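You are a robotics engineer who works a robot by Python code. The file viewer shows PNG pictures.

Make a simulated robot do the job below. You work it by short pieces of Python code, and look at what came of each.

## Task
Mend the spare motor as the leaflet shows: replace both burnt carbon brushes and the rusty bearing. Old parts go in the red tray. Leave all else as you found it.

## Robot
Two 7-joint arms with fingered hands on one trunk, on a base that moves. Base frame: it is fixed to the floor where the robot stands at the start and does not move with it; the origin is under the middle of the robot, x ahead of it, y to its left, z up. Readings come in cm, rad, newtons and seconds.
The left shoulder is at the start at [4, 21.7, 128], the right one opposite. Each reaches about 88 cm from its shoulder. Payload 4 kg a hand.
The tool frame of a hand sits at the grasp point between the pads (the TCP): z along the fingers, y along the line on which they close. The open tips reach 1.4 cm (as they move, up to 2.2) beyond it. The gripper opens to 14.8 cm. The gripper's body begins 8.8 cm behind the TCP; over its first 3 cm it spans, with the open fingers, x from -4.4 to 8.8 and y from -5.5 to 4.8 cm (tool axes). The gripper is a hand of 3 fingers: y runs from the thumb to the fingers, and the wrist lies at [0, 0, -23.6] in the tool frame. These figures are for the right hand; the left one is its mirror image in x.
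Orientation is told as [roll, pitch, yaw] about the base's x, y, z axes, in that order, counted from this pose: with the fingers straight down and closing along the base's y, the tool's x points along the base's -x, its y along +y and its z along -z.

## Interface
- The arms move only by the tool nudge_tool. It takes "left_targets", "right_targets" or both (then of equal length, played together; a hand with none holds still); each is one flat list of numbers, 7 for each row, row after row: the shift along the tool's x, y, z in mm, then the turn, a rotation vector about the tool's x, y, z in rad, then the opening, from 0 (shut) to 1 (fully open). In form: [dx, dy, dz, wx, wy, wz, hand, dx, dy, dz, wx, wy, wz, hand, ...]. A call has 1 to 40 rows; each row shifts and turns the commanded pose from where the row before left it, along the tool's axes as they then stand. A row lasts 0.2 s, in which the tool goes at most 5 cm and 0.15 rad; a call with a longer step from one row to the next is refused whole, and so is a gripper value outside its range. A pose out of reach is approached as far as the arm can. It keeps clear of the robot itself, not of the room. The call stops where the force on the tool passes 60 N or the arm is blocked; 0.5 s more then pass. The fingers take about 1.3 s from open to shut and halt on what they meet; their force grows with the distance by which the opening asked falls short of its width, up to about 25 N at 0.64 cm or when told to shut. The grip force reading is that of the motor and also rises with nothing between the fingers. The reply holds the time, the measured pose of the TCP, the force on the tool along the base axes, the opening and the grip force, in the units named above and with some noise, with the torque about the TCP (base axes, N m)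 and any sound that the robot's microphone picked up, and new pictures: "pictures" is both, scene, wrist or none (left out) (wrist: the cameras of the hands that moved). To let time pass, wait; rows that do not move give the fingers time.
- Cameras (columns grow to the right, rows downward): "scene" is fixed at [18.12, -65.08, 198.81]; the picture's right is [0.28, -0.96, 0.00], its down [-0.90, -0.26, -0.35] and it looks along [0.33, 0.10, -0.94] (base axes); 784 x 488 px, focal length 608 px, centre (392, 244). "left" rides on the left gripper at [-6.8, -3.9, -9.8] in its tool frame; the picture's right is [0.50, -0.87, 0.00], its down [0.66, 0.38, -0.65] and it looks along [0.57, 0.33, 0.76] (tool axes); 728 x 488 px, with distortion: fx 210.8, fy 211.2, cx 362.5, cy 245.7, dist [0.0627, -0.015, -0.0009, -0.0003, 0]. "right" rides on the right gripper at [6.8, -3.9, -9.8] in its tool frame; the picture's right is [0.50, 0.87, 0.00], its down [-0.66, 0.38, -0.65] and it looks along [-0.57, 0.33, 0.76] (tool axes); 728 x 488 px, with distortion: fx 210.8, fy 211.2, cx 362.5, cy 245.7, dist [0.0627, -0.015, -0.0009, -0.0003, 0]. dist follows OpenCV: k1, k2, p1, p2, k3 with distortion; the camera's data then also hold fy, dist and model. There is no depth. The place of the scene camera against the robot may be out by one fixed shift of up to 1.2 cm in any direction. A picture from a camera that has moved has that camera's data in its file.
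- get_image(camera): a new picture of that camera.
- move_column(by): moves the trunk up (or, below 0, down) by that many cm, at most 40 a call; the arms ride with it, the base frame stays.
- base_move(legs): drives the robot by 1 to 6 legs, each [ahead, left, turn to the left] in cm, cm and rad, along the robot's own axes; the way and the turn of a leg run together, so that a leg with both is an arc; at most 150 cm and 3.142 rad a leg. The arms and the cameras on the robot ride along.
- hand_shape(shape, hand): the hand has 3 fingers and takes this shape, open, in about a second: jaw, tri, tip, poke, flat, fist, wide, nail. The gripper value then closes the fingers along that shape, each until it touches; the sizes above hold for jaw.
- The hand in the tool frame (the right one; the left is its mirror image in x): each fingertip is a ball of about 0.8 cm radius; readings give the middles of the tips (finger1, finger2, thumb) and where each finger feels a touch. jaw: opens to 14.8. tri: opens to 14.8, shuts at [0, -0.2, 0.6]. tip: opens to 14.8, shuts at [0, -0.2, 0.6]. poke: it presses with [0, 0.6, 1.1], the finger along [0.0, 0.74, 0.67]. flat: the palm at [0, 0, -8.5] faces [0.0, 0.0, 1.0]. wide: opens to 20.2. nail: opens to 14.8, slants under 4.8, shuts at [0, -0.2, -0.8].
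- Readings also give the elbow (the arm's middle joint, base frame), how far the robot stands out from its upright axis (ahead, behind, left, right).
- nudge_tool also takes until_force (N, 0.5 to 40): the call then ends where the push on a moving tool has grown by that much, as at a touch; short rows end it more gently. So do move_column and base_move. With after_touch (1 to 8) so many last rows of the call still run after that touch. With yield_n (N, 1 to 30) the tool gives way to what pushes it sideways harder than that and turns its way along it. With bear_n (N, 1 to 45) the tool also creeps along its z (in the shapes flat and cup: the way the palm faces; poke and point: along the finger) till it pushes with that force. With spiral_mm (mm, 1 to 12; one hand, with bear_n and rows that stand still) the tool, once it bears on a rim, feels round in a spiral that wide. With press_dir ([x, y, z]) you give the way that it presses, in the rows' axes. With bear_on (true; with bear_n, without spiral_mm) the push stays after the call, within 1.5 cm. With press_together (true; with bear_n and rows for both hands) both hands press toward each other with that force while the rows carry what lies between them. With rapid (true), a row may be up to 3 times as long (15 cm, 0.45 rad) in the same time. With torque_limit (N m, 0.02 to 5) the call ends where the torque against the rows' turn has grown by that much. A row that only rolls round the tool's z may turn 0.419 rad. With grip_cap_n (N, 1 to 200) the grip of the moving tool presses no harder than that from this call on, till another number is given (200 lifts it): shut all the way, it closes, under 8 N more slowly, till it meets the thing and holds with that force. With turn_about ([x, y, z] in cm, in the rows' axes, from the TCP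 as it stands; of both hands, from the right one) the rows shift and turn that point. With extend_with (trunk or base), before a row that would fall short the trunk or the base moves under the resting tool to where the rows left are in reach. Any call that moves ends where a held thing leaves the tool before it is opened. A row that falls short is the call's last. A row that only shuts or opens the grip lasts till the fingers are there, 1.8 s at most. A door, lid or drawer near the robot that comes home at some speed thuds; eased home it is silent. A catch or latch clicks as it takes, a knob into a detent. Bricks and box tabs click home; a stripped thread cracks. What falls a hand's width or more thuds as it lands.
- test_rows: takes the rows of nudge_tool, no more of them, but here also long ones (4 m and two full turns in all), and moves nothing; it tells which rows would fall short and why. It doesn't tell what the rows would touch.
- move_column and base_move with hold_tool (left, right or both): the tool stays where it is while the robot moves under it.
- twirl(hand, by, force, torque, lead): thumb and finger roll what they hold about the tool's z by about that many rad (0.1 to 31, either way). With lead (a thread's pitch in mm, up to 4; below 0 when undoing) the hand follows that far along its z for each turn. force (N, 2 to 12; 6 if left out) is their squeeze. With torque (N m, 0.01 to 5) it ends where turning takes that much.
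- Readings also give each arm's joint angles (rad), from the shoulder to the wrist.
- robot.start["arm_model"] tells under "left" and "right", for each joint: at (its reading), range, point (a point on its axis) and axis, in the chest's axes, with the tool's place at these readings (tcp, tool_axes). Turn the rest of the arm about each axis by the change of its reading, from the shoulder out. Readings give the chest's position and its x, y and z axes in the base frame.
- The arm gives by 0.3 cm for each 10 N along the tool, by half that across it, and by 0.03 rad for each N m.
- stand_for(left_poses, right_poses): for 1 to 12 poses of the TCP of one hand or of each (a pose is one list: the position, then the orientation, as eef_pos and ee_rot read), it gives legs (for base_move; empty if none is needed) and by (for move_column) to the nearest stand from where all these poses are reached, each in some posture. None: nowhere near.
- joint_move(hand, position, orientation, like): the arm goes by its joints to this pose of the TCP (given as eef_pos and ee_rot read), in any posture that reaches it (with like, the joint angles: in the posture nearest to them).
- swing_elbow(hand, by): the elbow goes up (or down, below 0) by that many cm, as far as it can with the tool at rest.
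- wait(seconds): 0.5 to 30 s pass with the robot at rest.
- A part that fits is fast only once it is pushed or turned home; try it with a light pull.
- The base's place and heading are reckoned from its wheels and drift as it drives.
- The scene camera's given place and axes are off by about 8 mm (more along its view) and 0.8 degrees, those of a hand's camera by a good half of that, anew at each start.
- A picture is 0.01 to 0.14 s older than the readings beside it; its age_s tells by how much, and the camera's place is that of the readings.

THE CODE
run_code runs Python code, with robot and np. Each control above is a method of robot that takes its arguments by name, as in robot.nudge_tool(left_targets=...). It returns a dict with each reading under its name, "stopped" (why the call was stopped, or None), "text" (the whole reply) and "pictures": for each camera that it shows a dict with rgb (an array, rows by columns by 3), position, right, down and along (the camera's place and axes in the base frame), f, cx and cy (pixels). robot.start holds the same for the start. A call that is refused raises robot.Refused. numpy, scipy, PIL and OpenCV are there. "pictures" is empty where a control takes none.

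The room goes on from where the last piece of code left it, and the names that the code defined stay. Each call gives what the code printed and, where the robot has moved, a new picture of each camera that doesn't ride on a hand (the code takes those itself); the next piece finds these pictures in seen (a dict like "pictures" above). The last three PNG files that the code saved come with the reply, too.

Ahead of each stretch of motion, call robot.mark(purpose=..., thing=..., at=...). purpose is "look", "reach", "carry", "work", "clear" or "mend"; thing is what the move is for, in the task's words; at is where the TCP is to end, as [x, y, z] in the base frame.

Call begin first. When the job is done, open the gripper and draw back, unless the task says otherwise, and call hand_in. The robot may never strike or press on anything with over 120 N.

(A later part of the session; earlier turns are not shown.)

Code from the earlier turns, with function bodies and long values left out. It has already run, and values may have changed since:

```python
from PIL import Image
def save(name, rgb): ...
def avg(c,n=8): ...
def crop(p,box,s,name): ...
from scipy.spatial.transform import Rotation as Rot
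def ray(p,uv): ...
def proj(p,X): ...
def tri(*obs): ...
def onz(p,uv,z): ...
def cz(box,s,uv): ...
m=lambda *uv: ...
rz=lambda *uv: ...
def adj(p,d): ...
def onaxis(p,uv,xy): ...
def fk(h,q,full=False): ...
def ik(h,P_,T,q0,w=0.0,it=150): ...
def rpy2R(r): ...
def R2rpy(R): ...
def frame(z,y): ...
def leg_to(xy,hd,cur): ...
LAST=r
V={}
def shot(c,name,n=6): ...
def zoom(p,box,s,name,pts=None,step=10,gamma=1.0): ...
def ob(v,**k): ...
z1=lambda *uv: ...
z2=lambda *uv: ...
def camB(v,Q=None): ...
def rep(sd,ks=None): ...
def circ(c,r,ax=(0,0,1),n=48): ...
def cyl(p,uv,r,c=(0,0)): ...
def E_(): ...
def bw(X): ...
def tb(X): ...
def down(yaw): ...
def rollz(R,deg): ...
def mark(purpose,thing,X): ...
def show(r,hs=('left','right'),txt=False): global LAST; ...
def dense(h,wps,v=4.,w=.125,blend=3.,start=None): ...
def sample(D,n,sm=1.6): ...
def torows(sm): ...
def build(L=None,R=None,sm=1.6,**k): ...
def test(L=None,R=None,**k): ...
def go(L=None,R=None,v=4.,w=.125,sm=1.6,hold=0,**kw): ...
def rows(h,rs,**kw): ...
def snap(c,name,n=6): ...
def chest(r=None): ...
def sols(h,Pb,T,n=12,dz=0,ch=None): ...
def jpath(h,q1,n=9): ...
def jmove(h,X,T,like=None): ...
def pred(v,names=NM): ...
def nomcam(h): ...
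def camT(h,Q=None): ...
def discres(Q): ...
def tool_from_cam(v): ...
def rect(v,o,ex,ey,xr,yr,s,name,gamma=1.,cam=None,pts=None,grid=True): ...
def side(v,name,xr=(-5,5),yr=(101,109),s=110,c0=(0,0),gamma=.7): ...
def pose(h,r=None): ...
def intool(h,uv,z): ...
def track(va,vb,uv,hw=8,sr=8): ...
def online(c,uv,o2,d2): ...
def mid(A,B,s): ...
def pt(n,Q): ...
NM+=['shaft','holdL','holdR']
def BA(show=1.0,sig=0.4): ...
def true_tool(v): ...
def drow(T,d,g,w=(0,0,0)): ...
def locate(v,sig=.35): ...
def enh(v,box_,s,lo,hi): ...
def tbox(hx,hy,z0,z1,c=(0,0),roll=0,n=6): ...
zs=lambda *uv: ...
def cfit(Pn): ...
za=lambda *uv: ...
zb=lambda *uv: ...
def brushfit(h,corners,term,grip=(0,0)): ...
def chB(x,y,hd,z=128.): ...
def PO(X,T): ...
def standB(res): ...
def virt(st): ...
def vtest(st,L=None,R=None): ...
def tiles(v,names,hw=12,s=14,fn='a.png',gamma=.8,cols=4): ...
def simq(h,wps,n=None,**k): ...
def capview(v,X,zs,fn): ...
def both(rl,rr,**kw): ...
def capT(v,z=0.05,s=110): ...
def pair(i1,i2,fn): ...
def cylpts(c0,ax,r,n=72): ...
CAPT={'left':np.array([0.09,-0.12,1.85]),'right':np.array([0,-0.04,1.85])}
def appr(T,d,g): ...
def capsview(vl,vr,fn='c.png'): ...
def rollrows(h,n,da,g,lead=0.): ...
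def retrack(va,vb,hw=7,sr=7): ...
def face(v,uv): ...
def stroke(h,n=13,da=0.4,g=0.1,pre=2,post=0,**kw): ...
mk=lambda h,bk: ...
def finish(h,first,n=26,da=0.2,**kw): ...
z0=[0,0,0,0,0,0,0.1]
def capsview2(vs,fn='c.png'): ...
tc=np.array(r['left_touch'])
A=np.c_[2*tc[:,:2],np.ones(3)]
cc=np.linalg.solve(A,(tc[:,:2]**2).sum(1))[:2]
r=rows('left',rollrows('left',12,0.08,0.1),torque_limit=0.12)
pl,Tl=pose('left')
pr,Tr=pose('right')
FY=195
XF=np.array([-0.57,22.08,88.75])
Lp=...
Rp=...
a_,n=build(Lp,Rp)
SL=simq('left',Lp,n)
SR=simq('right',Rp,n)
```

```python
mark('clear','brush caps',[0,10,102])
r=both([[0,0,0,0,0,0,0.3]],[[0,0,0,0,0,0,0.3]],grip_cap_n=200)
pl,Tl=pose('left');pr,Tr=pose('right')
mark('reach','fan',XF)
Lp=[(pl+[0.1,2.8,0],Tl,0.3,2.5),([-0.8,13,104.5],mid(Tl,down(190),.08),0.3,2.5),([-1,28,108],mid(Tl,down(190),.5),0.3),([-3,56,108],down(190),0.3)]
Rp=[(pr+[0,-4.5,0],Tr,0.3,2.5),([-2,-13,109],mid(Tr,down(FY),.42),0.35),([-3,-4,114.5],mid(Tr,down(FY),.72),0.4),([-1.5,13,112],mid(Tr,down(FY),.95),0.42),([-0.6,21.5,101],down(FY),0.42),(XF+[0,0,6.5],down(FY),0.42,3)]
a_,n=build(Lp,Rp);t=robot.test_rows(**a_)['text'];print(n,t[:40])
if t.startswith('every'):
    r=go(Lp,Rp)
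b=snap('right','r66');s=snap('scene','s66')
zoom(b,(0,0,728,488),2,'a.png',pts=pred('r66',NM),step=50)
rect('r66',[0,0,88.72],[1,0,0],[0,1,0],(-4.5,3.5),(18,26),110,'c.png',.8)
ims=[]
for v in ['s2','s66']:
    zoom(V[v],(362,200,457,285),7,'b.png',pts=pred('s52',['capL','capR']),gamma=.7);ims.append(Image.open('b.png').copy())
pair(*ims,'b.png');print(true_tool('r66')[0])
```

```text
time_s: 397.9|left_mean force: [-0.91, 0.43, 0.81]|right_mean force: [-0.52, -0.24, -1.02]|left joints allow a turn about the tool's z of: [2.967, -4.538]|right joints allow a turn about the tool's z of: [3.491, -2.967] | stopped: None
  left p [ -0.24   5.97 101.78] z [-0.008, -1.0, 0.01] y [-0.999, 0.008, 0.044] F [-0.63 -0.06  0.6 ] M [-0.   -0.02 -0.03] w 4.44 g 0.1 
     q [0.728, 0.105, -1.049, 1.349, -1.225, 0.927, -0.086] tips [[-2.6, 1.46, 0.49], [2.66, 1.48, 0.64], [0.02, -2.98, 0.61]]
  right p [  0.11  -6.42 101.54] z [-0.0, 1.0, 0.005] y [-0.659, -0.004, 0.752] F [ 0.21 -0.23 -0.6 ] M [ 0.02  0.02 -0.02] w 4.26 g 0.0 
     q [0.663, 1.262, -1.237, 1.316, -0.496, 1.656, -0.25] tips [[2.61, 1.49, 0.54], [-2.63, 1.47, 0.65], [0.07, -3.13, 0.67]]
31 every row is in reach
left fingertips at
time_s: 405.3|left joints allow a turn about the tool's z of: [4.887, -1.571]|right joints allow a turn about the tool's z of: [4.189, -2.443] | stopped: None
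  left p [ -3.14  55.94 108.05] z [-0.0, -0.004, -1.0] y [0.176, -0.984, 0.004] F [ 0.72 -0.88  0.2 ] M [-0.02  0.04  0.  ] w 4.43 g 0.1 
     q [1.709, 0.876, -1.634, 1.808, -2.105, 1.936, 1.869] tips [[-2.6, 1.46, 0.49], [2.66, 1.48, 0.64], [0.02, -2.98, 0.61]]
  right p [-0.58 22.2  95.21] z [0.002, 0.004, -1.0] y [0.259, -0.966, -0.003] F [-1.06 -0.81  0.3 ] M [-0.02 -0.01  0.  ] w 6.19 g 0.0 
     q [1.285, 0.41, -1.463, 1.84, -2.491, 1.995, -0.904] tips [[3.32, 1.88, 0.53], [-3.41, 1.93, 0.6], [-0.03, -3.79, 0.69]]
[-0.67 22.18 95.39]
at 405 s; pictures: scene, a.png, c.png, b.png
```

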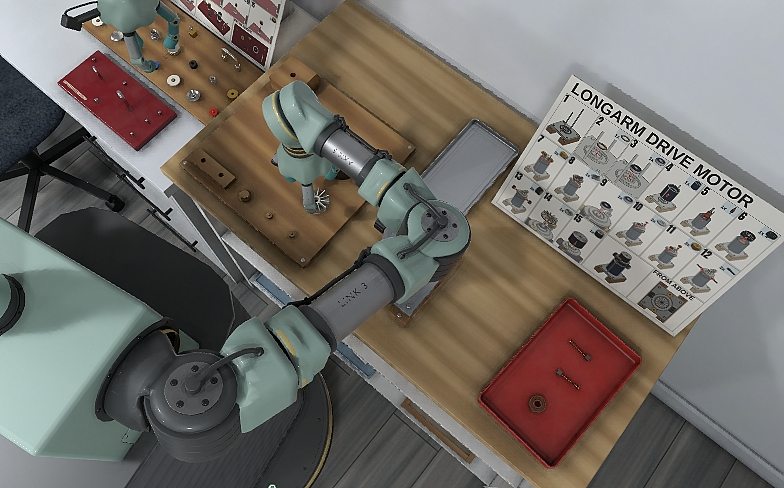

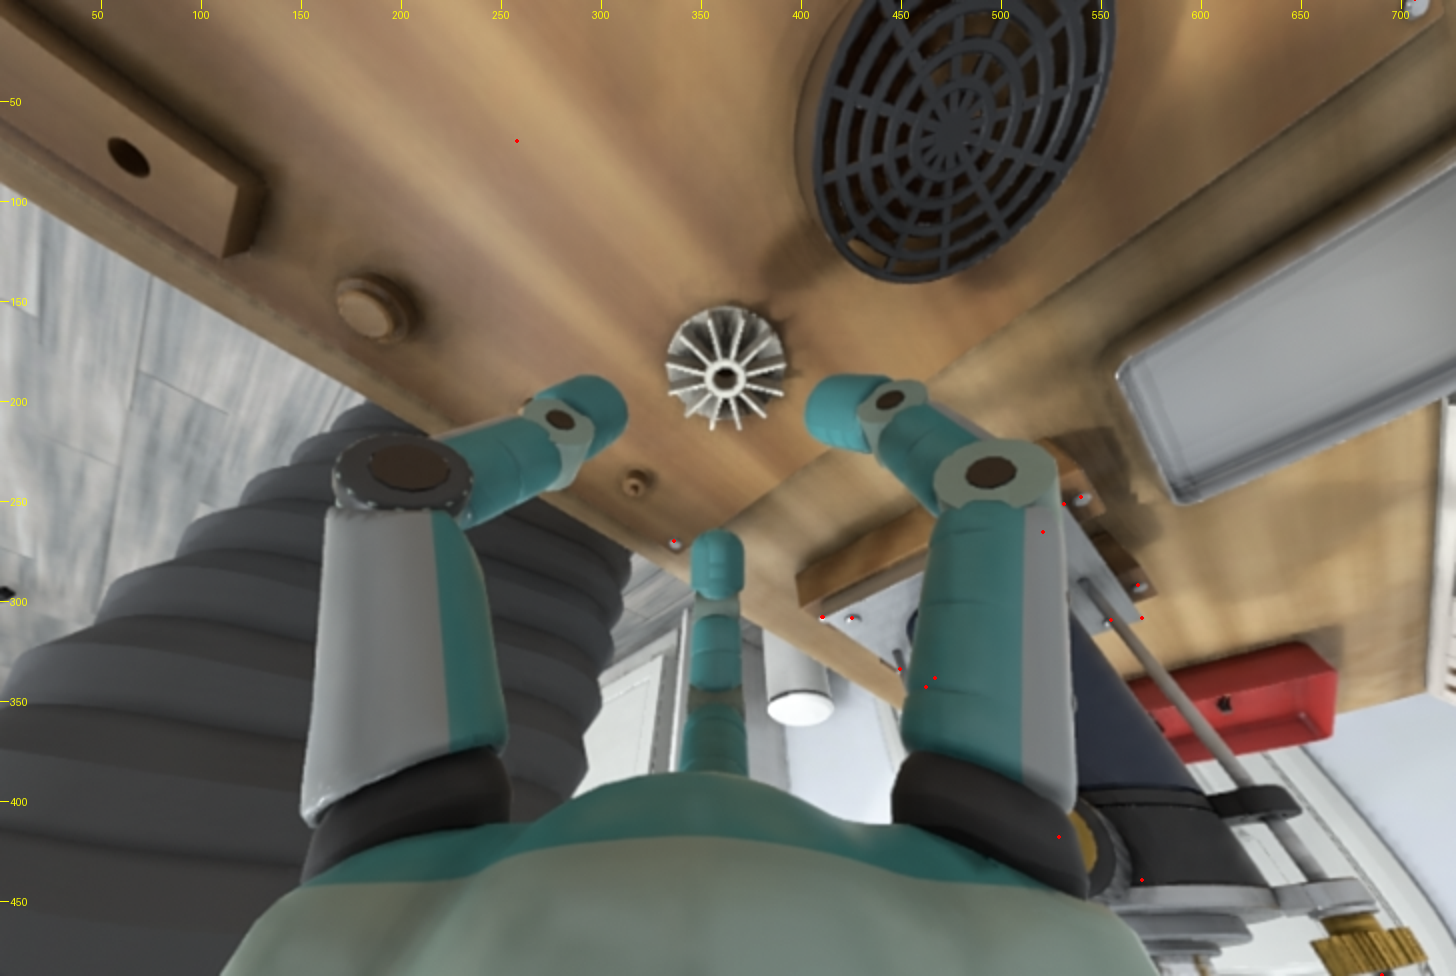

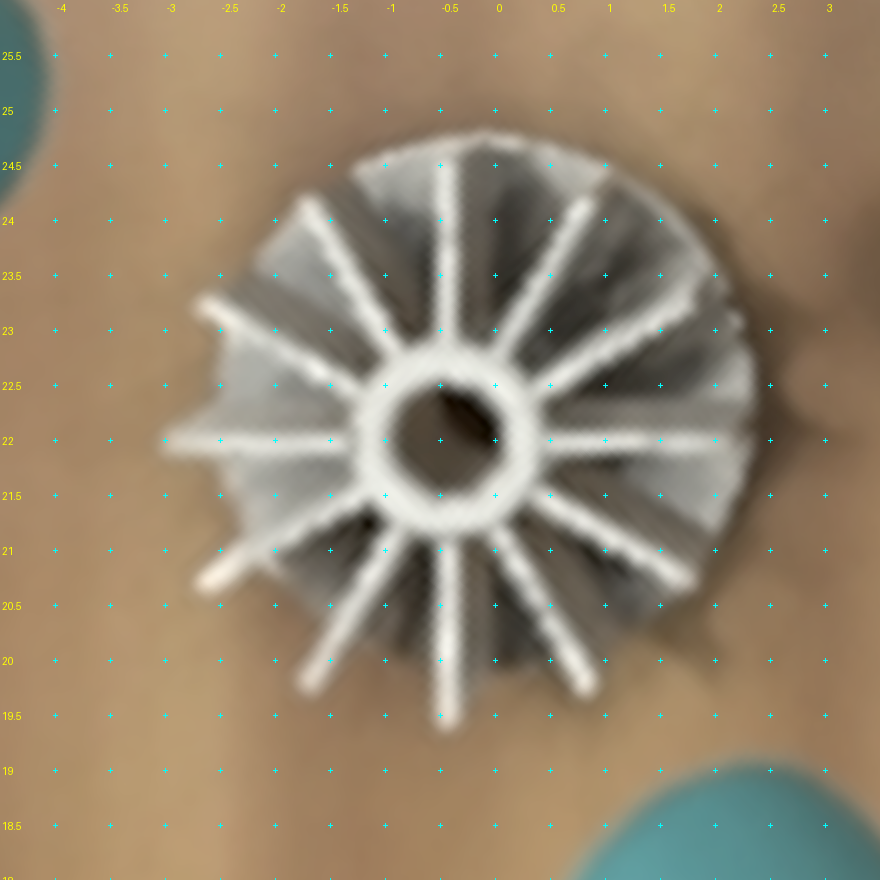

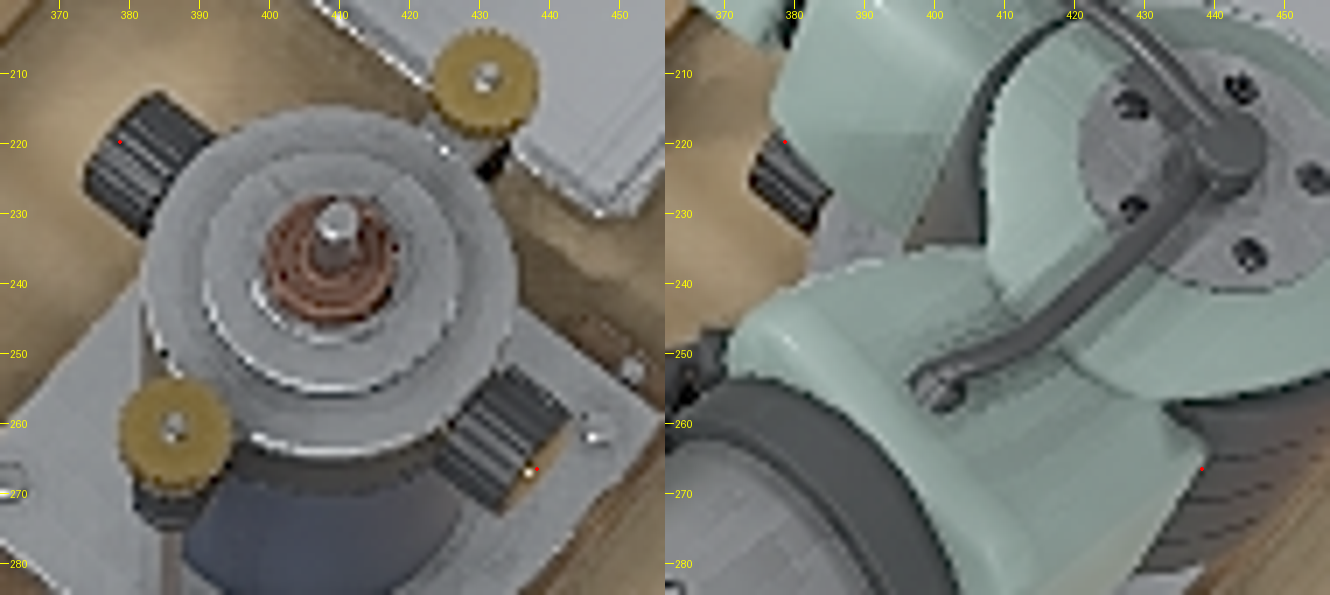

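```python
print(tb(LAST['right_elbow']),chest()[0])
XF=np.array([-0.44,21.98,88.75])
for (p,T,q,el,e) in simq('right',[(XF,down(FY),0.42,1.5)]):print(p,q,el)
c,Rc=chest();P_,T_,pts,axs=fk('right',np.array(LAST['right_joint angles']),True);print(pts@Rc.T+c, axs@Rc.T)
a=snap('left','l66');zoom(a,(0,150,364,488),3.5,'a.png',step=50)
```

```text
[ -3.61  -6.27 118.18] [-45.88  20.4  127.61]
[-0.67 22.18 95.39] [ 1.34  0.41 -1.54  1.82 -2.4   1.9  -0.86] [ -3.24  -5.65 119.86]
[-0.65 22.17 94.98] [ 1.38  0.41 -1.6   1.82 -2.34  1.82 -0.81] [ -3.    -5.59 120.93]
[-0.62 22.14 93.91] [ 1.39  0.41 -1.66  1.8  -2.31  1.75 -0.78] [ -2.91  -5.46 121.33]
[-0.58 22.1  92.68] [ 1.4   0.4  -1.71  1.79 -2.28  1.68 -0.75] [ -2.86  -5.27 121.43]
[-0.53 22.06 91.45] [ 1.4   0.4  -1.75  1.77 -2.27  1.63 -0.73] [ -2.84  -5.05 121.36]
[-0.49 22.03 90.22] [ 1.4   0.39 -1.79  1.76 -2.25  1.58 -0.71] [ -2.85  -4.82 121.15]
[-0.45 21.99 89.16] [ 1.4   0.38 -1.82  1.74 -2.24  1.54 -0.69] [ -2.86  -4.59 120.94]
[-0.44 21.98 88.75] [ 1.4   0.38 -1.84  1.73 -2.23  1.51 -0.68] [ -2.82  -4.44 121.06]
[[-39.84   6.91 127.73]
 [-38.57   0.01 127.76]
 [-28.3   -2.57 124.93]
 [ -3.62  -5.65 118.29]
 [ -0.87   3.32 118.04]
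 [ -1.22  22.17 119.12]
 [ -1.19  22.16 113.62]] [[ 0.18 -0.98  0.  ]
 [-0.28 -0.05 -0.96]
 [ 0.94 -0.23 -0.26]
 [ 0.25 -0.05  0.97]
 [-0.02  1.    0.06]
 [-0.69  0.52 -0.5 ]
 [ 0.01 -0.   -1.  ]]
at 405 s; pictures: a.png
```

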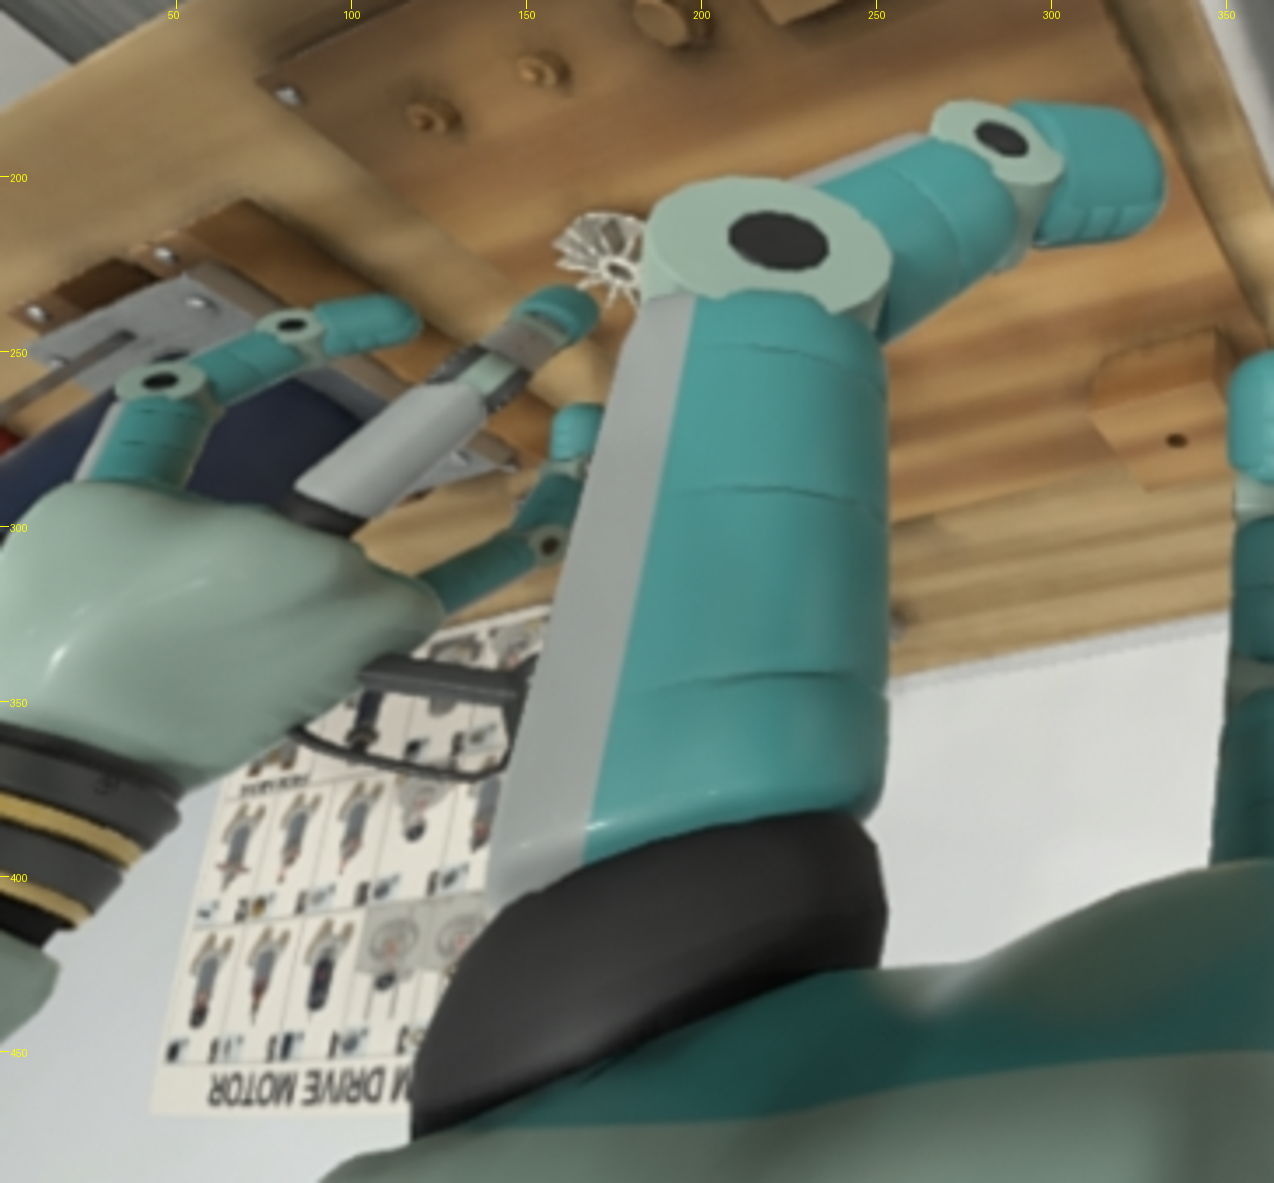

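```python
r=robot.swing_elbow(hand='right',by=9);show(r,['right']);print(tb(r['right_elbow']))
if tb(r['right_elbow'])[2]>124:
    r=go(None,[(XF+[0,0,3],down(FY),0.42,2),(XF+[0,0,0.03],down(FY),0.42,1.3)]);print(tb(r['right_elbow']))
b=snap('right','r67')
im=rect('r67',[0,0,0.03],[1,0,0],[0,1,0],(-5,5),(-5,5),90,'a.png',.8,cam=camT('right'));print(true_tool('r67')[0])
```

```text
time_s: 406.8 | stopped: None
  right p [-0.58 22.2  95.21] z [0.002, 0.004, -1.0] y [0.259, -0.966, -0.003] F [ 0.37  0.39 -0.1 ] M [-0.    0.01 -0.02] w 6.19 g 0.0 
     q [1.56, 0.389, -1.834, 1.841, -2.121, 1.564, -0.649] tips [[3.45, 2.0, 0.63], [-3.41, 1.93, 0.6], [-0.03, -3.79, 0.69]]
[ -2.34  -5.46 126.51]
time_s: 409.0|right_touch: [[3.35, 2.04, 1.57], [-3.48, 1.87, 1.54], -]|right joints allow a turn about the tool's z of: [4.189, -2.443] | stopped: None
  right p [-0.33 21.82 88.68] z [0.005, 0.002, -1.0] y [0.258, -0.966, -0.001] F [ 0.22 -0.01  2.5 ] M [-0.02 -0.02  0.  ] w 6.22 g 0.1 
     q [1.44, 0.377, -1.885, 1.759, -2.201, 1.471, -0.641] tips [[3.46, 1.93, 0.61], [-3.41, 1.93, 0.6], [-0.03, -3.79, 0.69]]
[ -2.47  -5.06 122.09]
[-0.33 21.78 88.61]
at 409 s; pictures: scene, a.png
```

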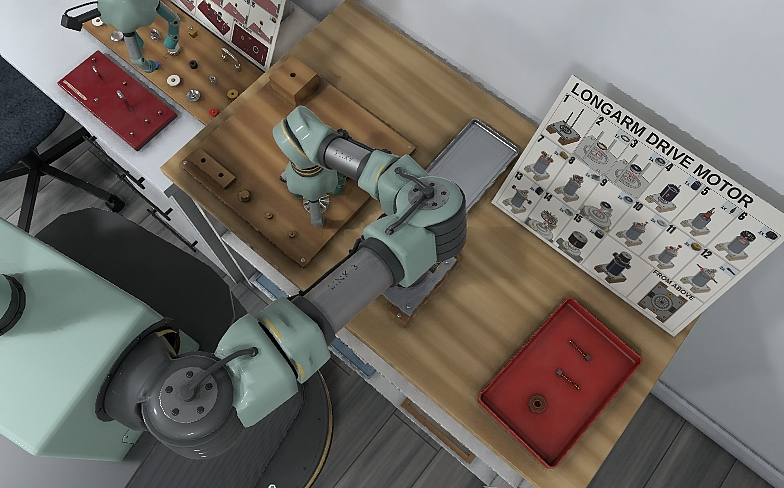

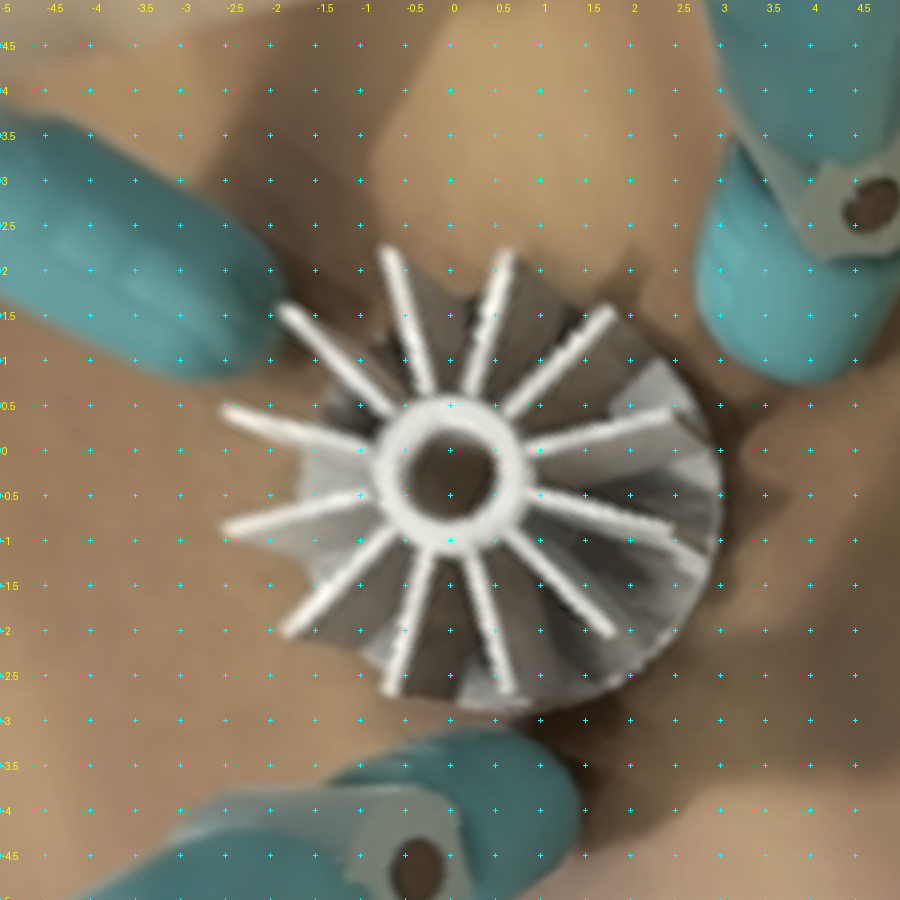

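```python
r=rows('right',[[-0.2,-2.0,-2.0,0,0,0,0.42],[0,0,0,0,0,0,0.2]],grip_cap_n=12)
b=snap('right','r68')
im=rect('r68',[0,0,0.1],[1,0,0],[0,1,0],(-4,4),(-4,4),110,'a.png',.8,cam=camT('right'));print(true_tool('r68')[0])
```

```text
time_s: 410.1|right_touch: [[2.19, 1.31, 0.6], [-2.21, 1.15, 0.58], [0.0, -2.51, 0.6]]|right joints allow a turn about the tool's z of: [4.189, -2.443] | stopped: None
  right p [-0.35 22.01 88.77] z [0.003, 0.002, -1.0] y [0.258, -0.966, -0.001] F [0.52 0.78 0.1 ] M [ 0.01 -0.02 -0.01] w 4.55 g 11.7 
     q [1.44, 0.372, -1.883, 1.759, -2.199, 1.473, -0.637] tips [[2.6, 1.47, 0.53], [-2.67, 1.47, 0.64], [-0.05, -2.96, 0.63]]
[-0.38 21.95 88.82]
at 410 s; pictures: scene, a.png
```

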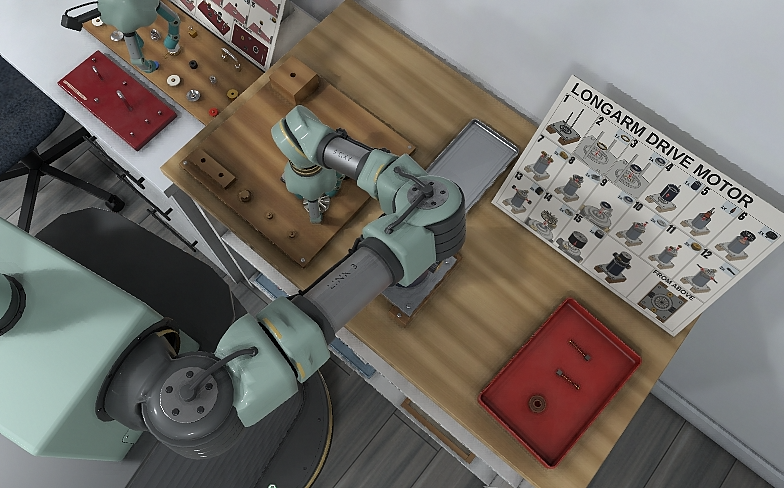

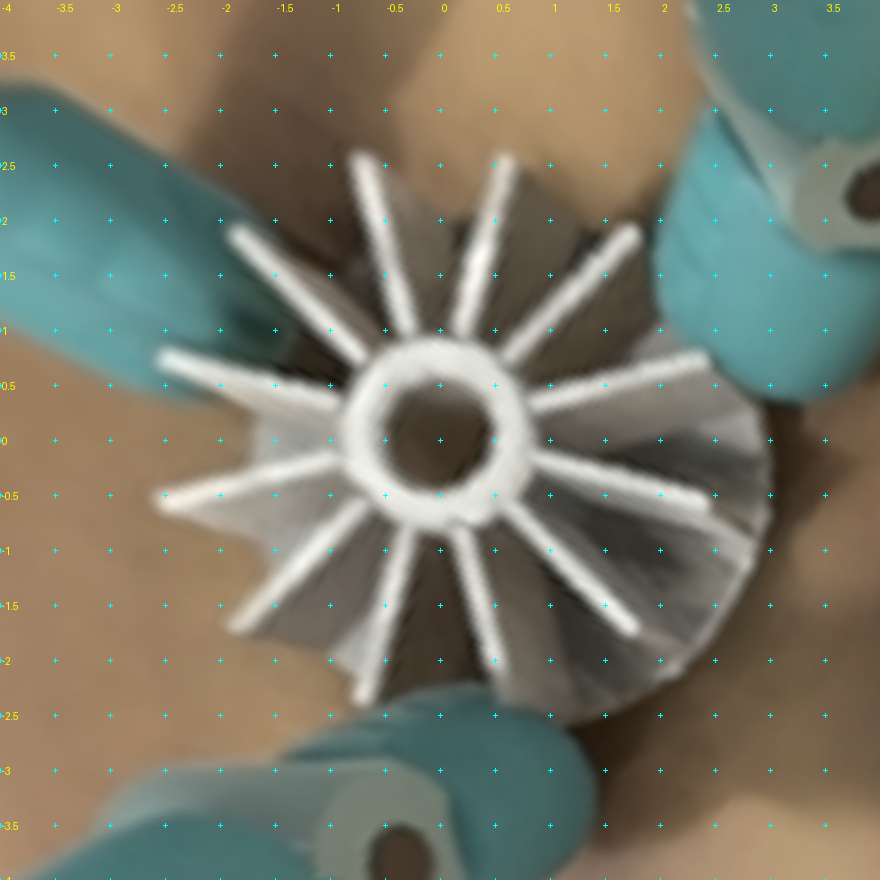

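```python
mark('carry','fan',[0,0,106.3])
Rp=[([-0.4,21.7,92],down(FY),0.2,2.5),([-0.3,14,108],down(FY),0.2),([0,6,111.8],down(FY),0.2),([0,0.3,110.8],down(FY),0.2,2.5),([0,0,109.6],down(FY),0.2,1.5)]
a_,n=build(None,Rp);t=robot.test_rows(**a_)['text'];print(n,t[:40])
if t.startswith('every'): r=go(None,Rp)
b=snap('right','r69')
zoom(b,(0,0,728,488),2,'a.png',pts=pred('r69',NM),step=50)
im=rect('r69',[0,0,0.1],[1,0,0],[0,1,0],(-4,4),(-4,4),110,'b.png',.8,cam=camT('right'));print(true_tool('r69')[0])
```

```text
13 every row is in reach
right fingertips a
time_s: 413.8|right_touch: [[2.17, 1.36, 0.62], [-2.22, 1.25, 0.69], [0.02, -2.4, 0.56]]|right joints allow a turn about the tool's z of: [4.712, -1.92] | stopped: None
  right p [  0.07  -0.05 109.51] z [-0.003, -0.004, -1.0] y [0.251, -0.968, 0.003] F [ 0.71 -0.12  0.5 ] M [-0.01  0.02 -0.04] w 4.56 g 12.2 
     q [1.96, 0.991, -1.883, 2.075, -1.939, 1.798, -1.164] tips [[2.7, 1.51, 0.62], [-2.67, 1.47, 0.64], [-0.02, -3.0, 0.55]]
[  0.01   0.02 109.64]
at 414 s; pictures: scene, a.png, b.png
```

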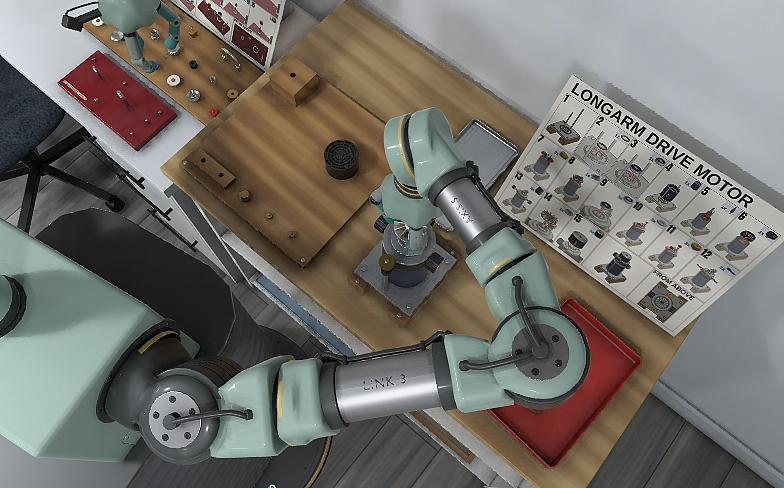

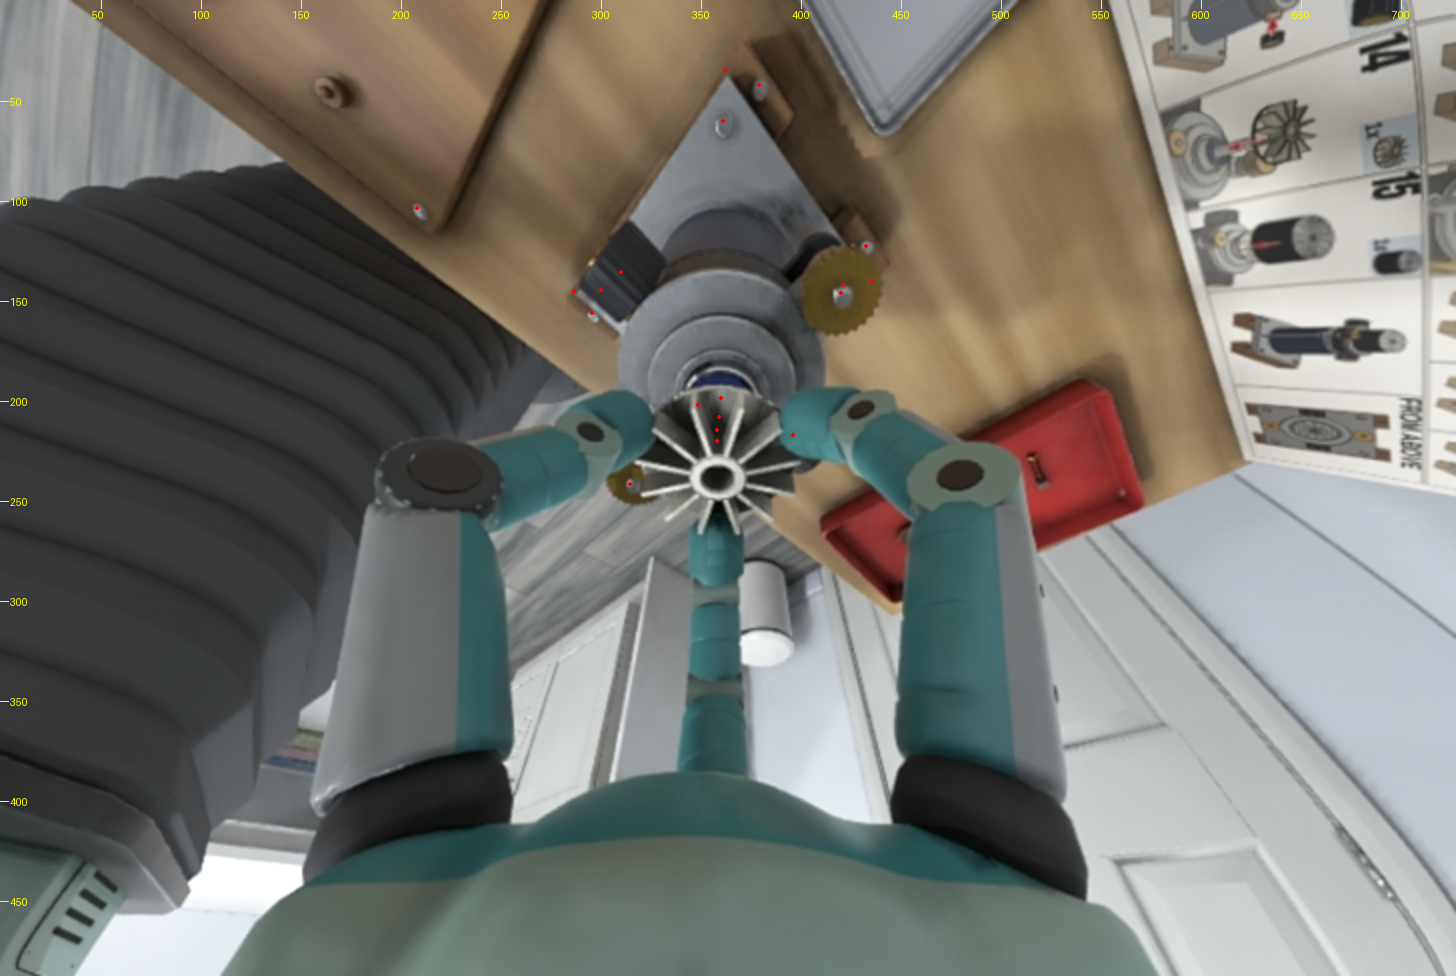

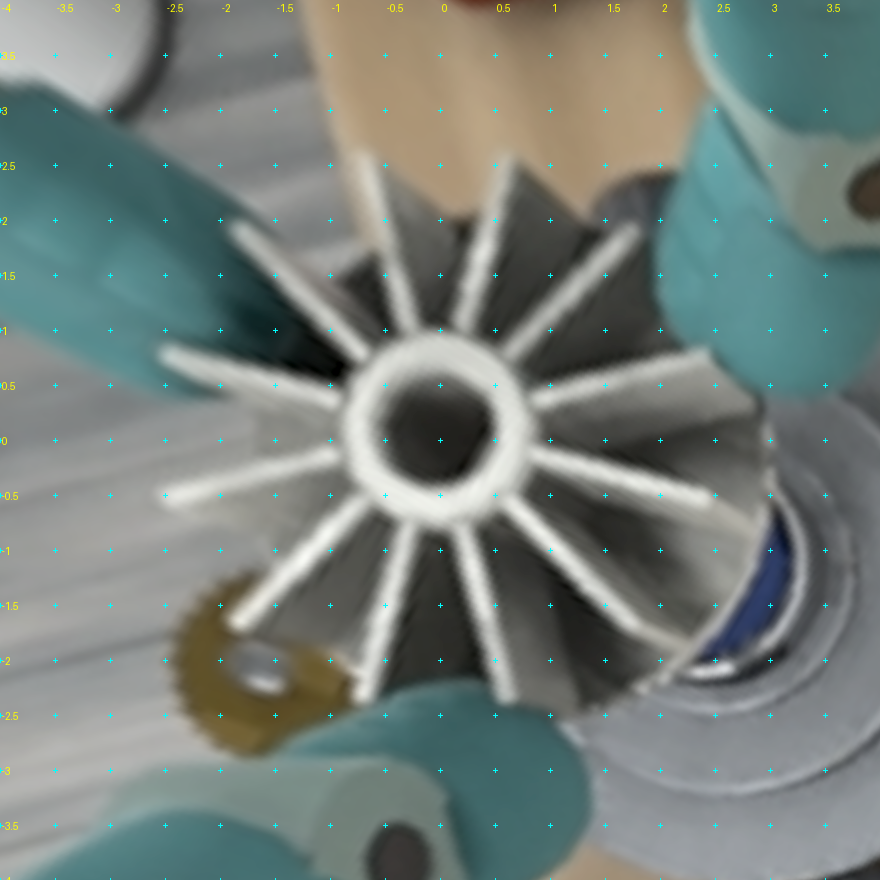

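```python
tiles('r69',['pBL','fBL','fBR','fFL','rodF','rodB','bFR','cBL'],fn='a.png')
rect('r69',[0,0,103.85],[1,0,0],[0,1,0],(-5,5),(-5,5),90,'b.png',.8,pts=[(3*np.cos(t),3*np.sin(t)) for t in np.linspace(0,6.28,40)])
```

```text
r69 {'pBL': (349, 48), 'fBL': (367, 30), 'fBR': (420, 110), 'fFL': (283, 144), 'rodF': (303, 230), 'rodB': (408, 134), 'bFR': (196, 91), 'cBL': (350, 22)}
at 414 s; pictures: a.png, b.png
```

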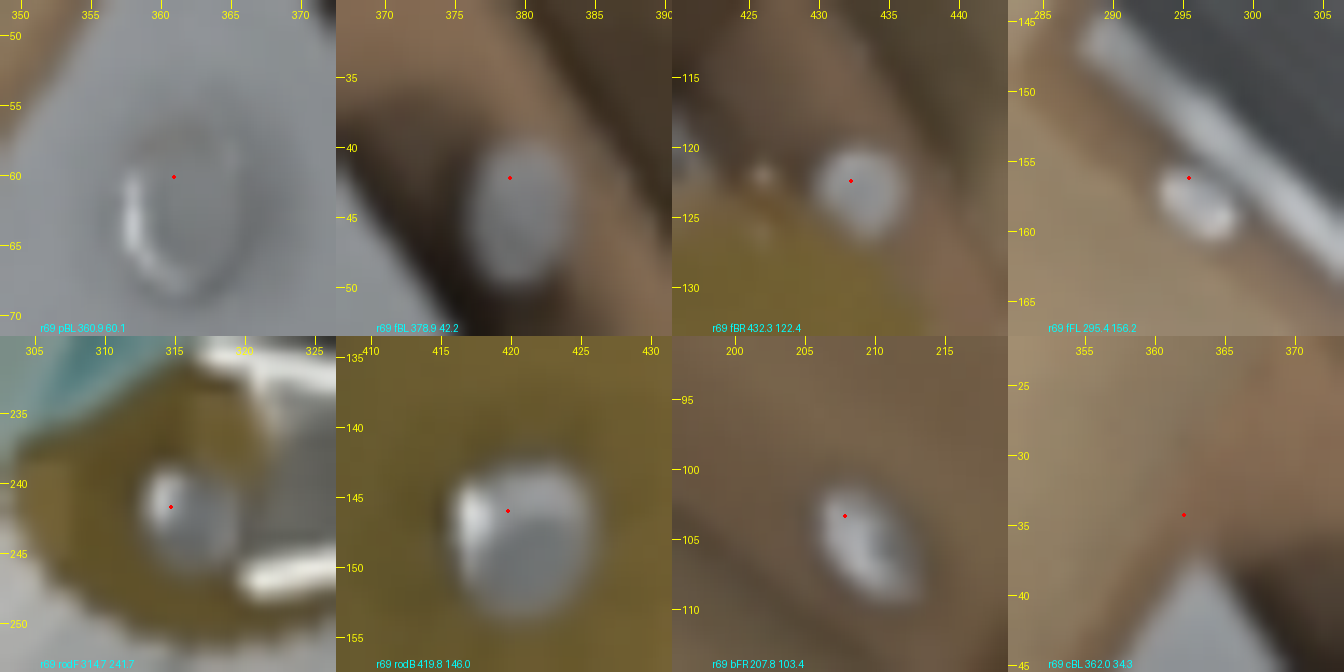

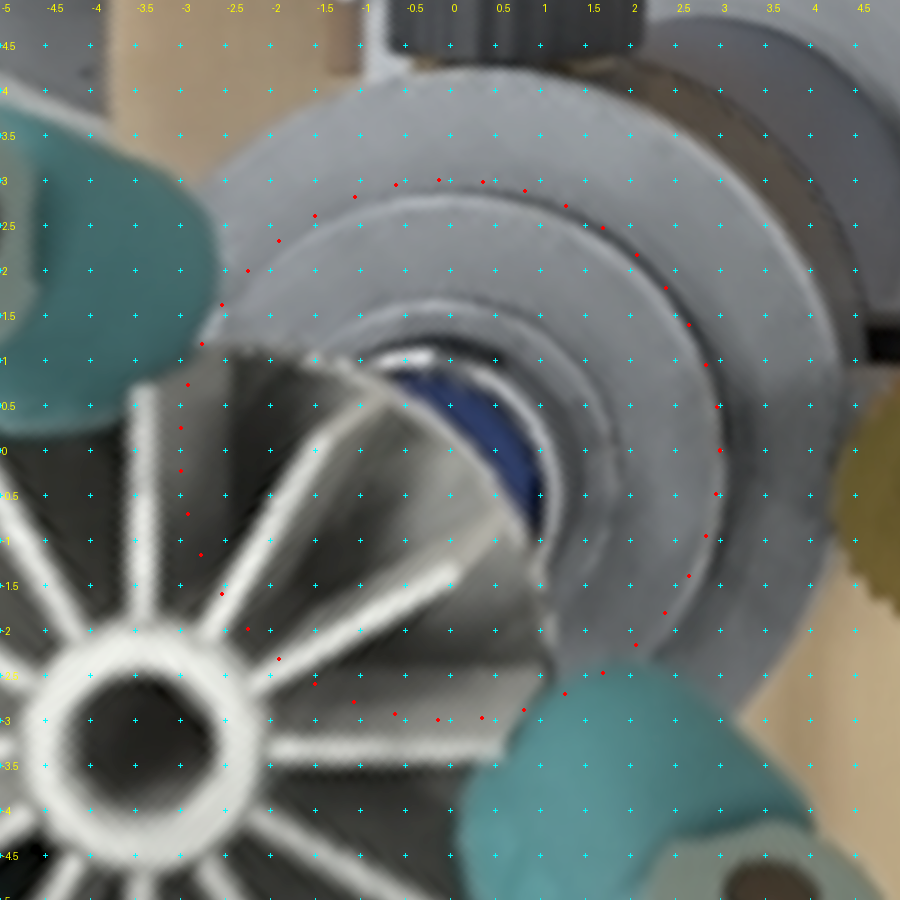

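```python
ob('r69',pBL=(361.6,62.3),fBL=(379.5,44.7),fBR=(433.0,123.3),fFL=(296.2,158.0),rodF=(316.0,243.0),rodB=(420.7,148.5),bFR=(209.4,105.4),cBL=(363,36.6))
pR,TR=locate('r69');FAN=np.array([-0.03,0.1,1.6]);print(pR+TR@FAN,TR[:,2])
rect('r69',[0,0,103.85],[1,0,0],[0,1,0],(-5,5),(-5,5),90,'b.png',.8,pts=[(3*np.cos(t),3*np.sin(t)) for t in np.linspace(0,6.28,40)])
P=np.r_[proj(camT('right'),cylpts([-0.04,0.11,0.1],[0,0,1],0.85,30)),proj(camT('right'),cylpts([-0.03,0.1,1.3],[0,0,1],2.6))]
zoom(V['r69'],(310,180,410,275),9,'a.png',pts=P,gamma=.7)
```

```text
r69 n [ 0.09  0.1  -0.02] [ 0.06 -0.06 -0.12] res [ 0.1 -0.   0.1 -0.3 -0.2  0.5  0.2 -0.4 -0.1  0.2 -0.  -0.2 -0.   0.  -0.2  0.1] tool [  0.05   0.17 109.61]
[  0.04   0.06 108.01] [-0. -0. -1.]
at 414 s; pictures: b.png, a.png
```

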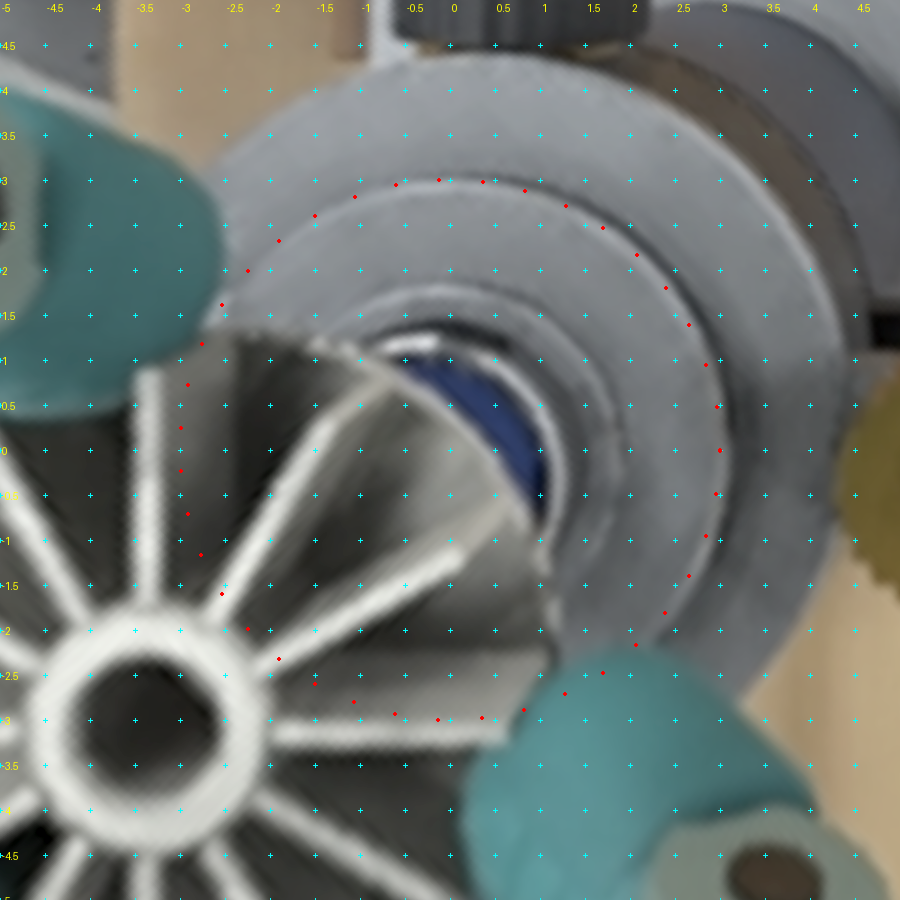

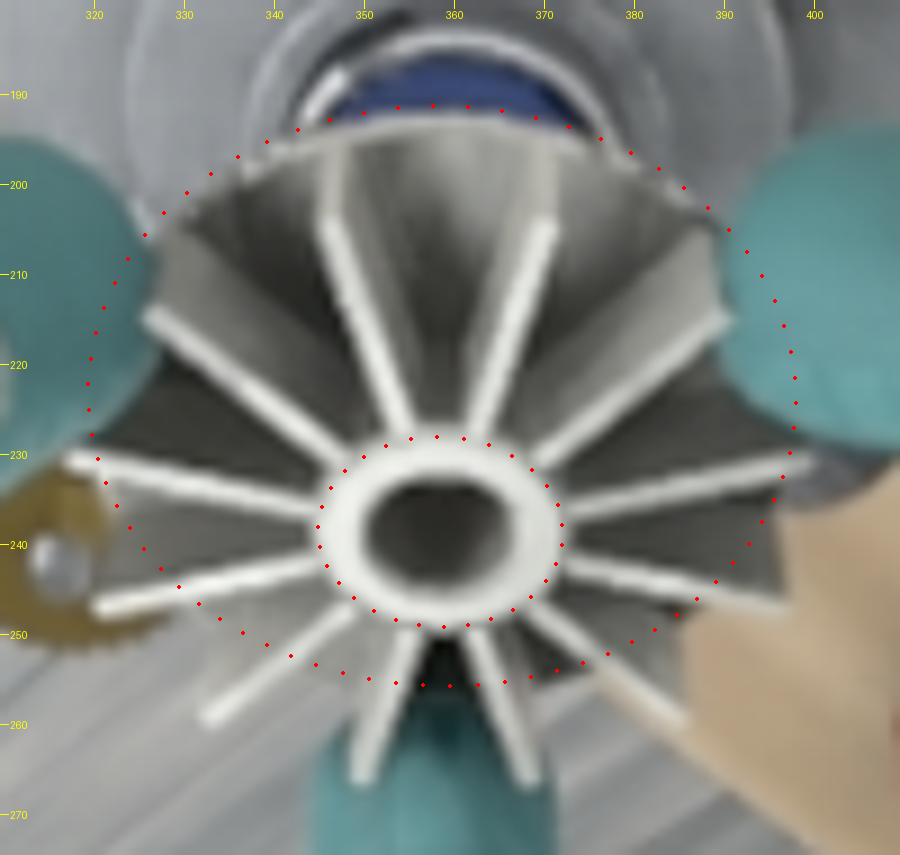

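```python
mark('work','fan',[0,0,106.3])
r=rows('right',[drow(TR,[-0.03,-0.05,-0.4],0.2)]+[drow(TR,[0,0,-0.4],0.2)]*8,until_force=3)
b=snap('right','r70')
zoom(V['r70'],(290,160,430,290),7,'a.png',pts=pred('r70',['shaft']),gamma=.7);print(true_tool('r70')[0])
```

```text
time_s: 416.5|right_touch: [[2.29, 1.21, 0.63], [-2.18, 1.27, 0.55], [-0.02, -2.36, 0.45]]|right joints allow a turn about the tool's z of: [4.712, -1.92]|stopped in row 9 (right hand): the force on the tool changed by as much as was asked; the commanded pose now lies on the row's line, as far along as the tool got | stopped: stopped in row 9 (right hand): the force on the tool changed by as much as was asked; the commanded pose now lies on the row's line, as far along as the tool got
  right p [ -0.03  -0.03 106.31] z [-0.003, -0.004, -1.0] y [0.251, -0.968, 0.003] F [-0.42  0.69  1.7 ] M [-0.03 -0.01 -0.03] w 4.61 g 11.6 
     q [1.881, 0.998, -1.895, 2.091, -1.986, 1.728, -1.117] tips [[2.7, 1.51, 0.62], [-2.62, 1.62, 0.65], [-0.02, -3.0, 0.55]]
[ -0.09   0.06 106.23]
at 416 s; pictures: scene, a.png
```

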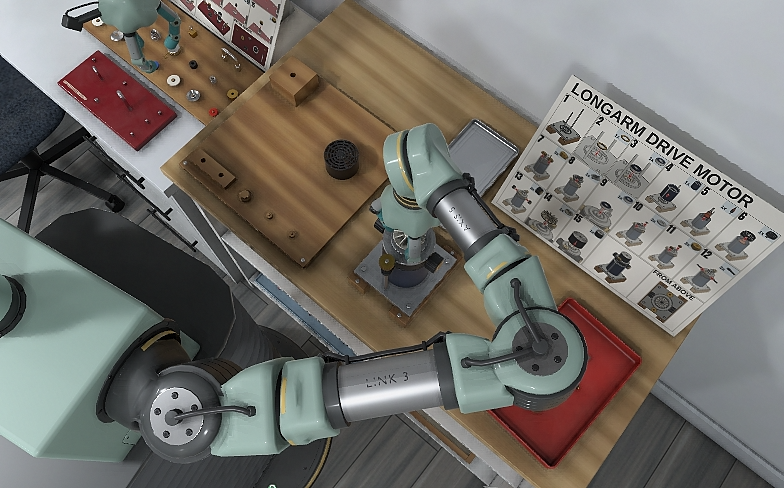

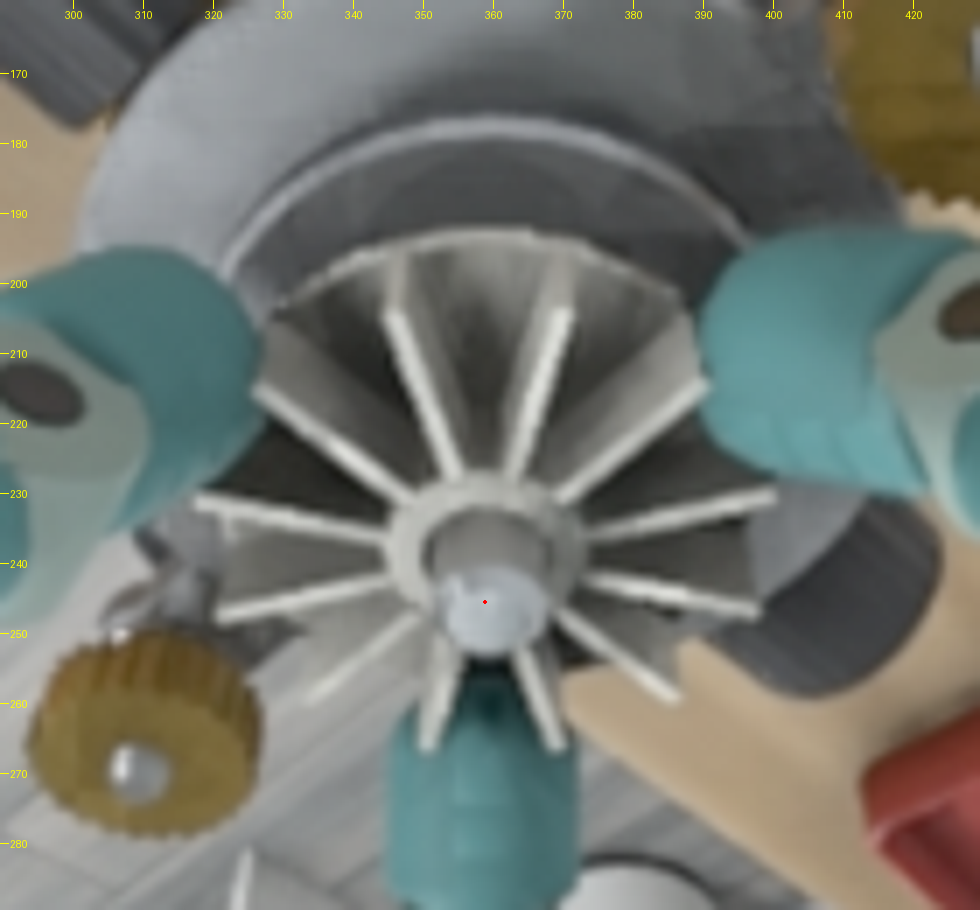

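```python
for v in ['l3','l4','l5','l6','l7','l8']:print(v,true_tool(v)[0])
c=[v for v in ['l3','l4','l5','l6','l7','l8'] if abs(true_tool(v)[0][2]-106.28)<.3 and np.linalg.norm(true_tool(v)[0][:2])<1];print(c)
ims=[]
for v in c[-2:]+['r70']:
    zoom(V[v],(315,175,415,280),4.8,'a.png',gamma=.7);ims.append(Image.open('a.png').copy())
o=Image.new('RGB',(1440,504))
for i,im in enumerate(ims):o.paste(im,(i*480,0))
o.save('a.png')
```

```text
l3 [ -0.    -0.12 106.33]
l4 [ -0.09  -0.27 111.68]
l5 [ 9.05 23.58 90.18]
l6 [ -0.08  -0.02 110.45]
l7 [ -0.13  -0.12 106.28]
l8 [ -0.27  -0.01 109.87]
['l3', 'l7']
at 416 s; pictures: a.png
```

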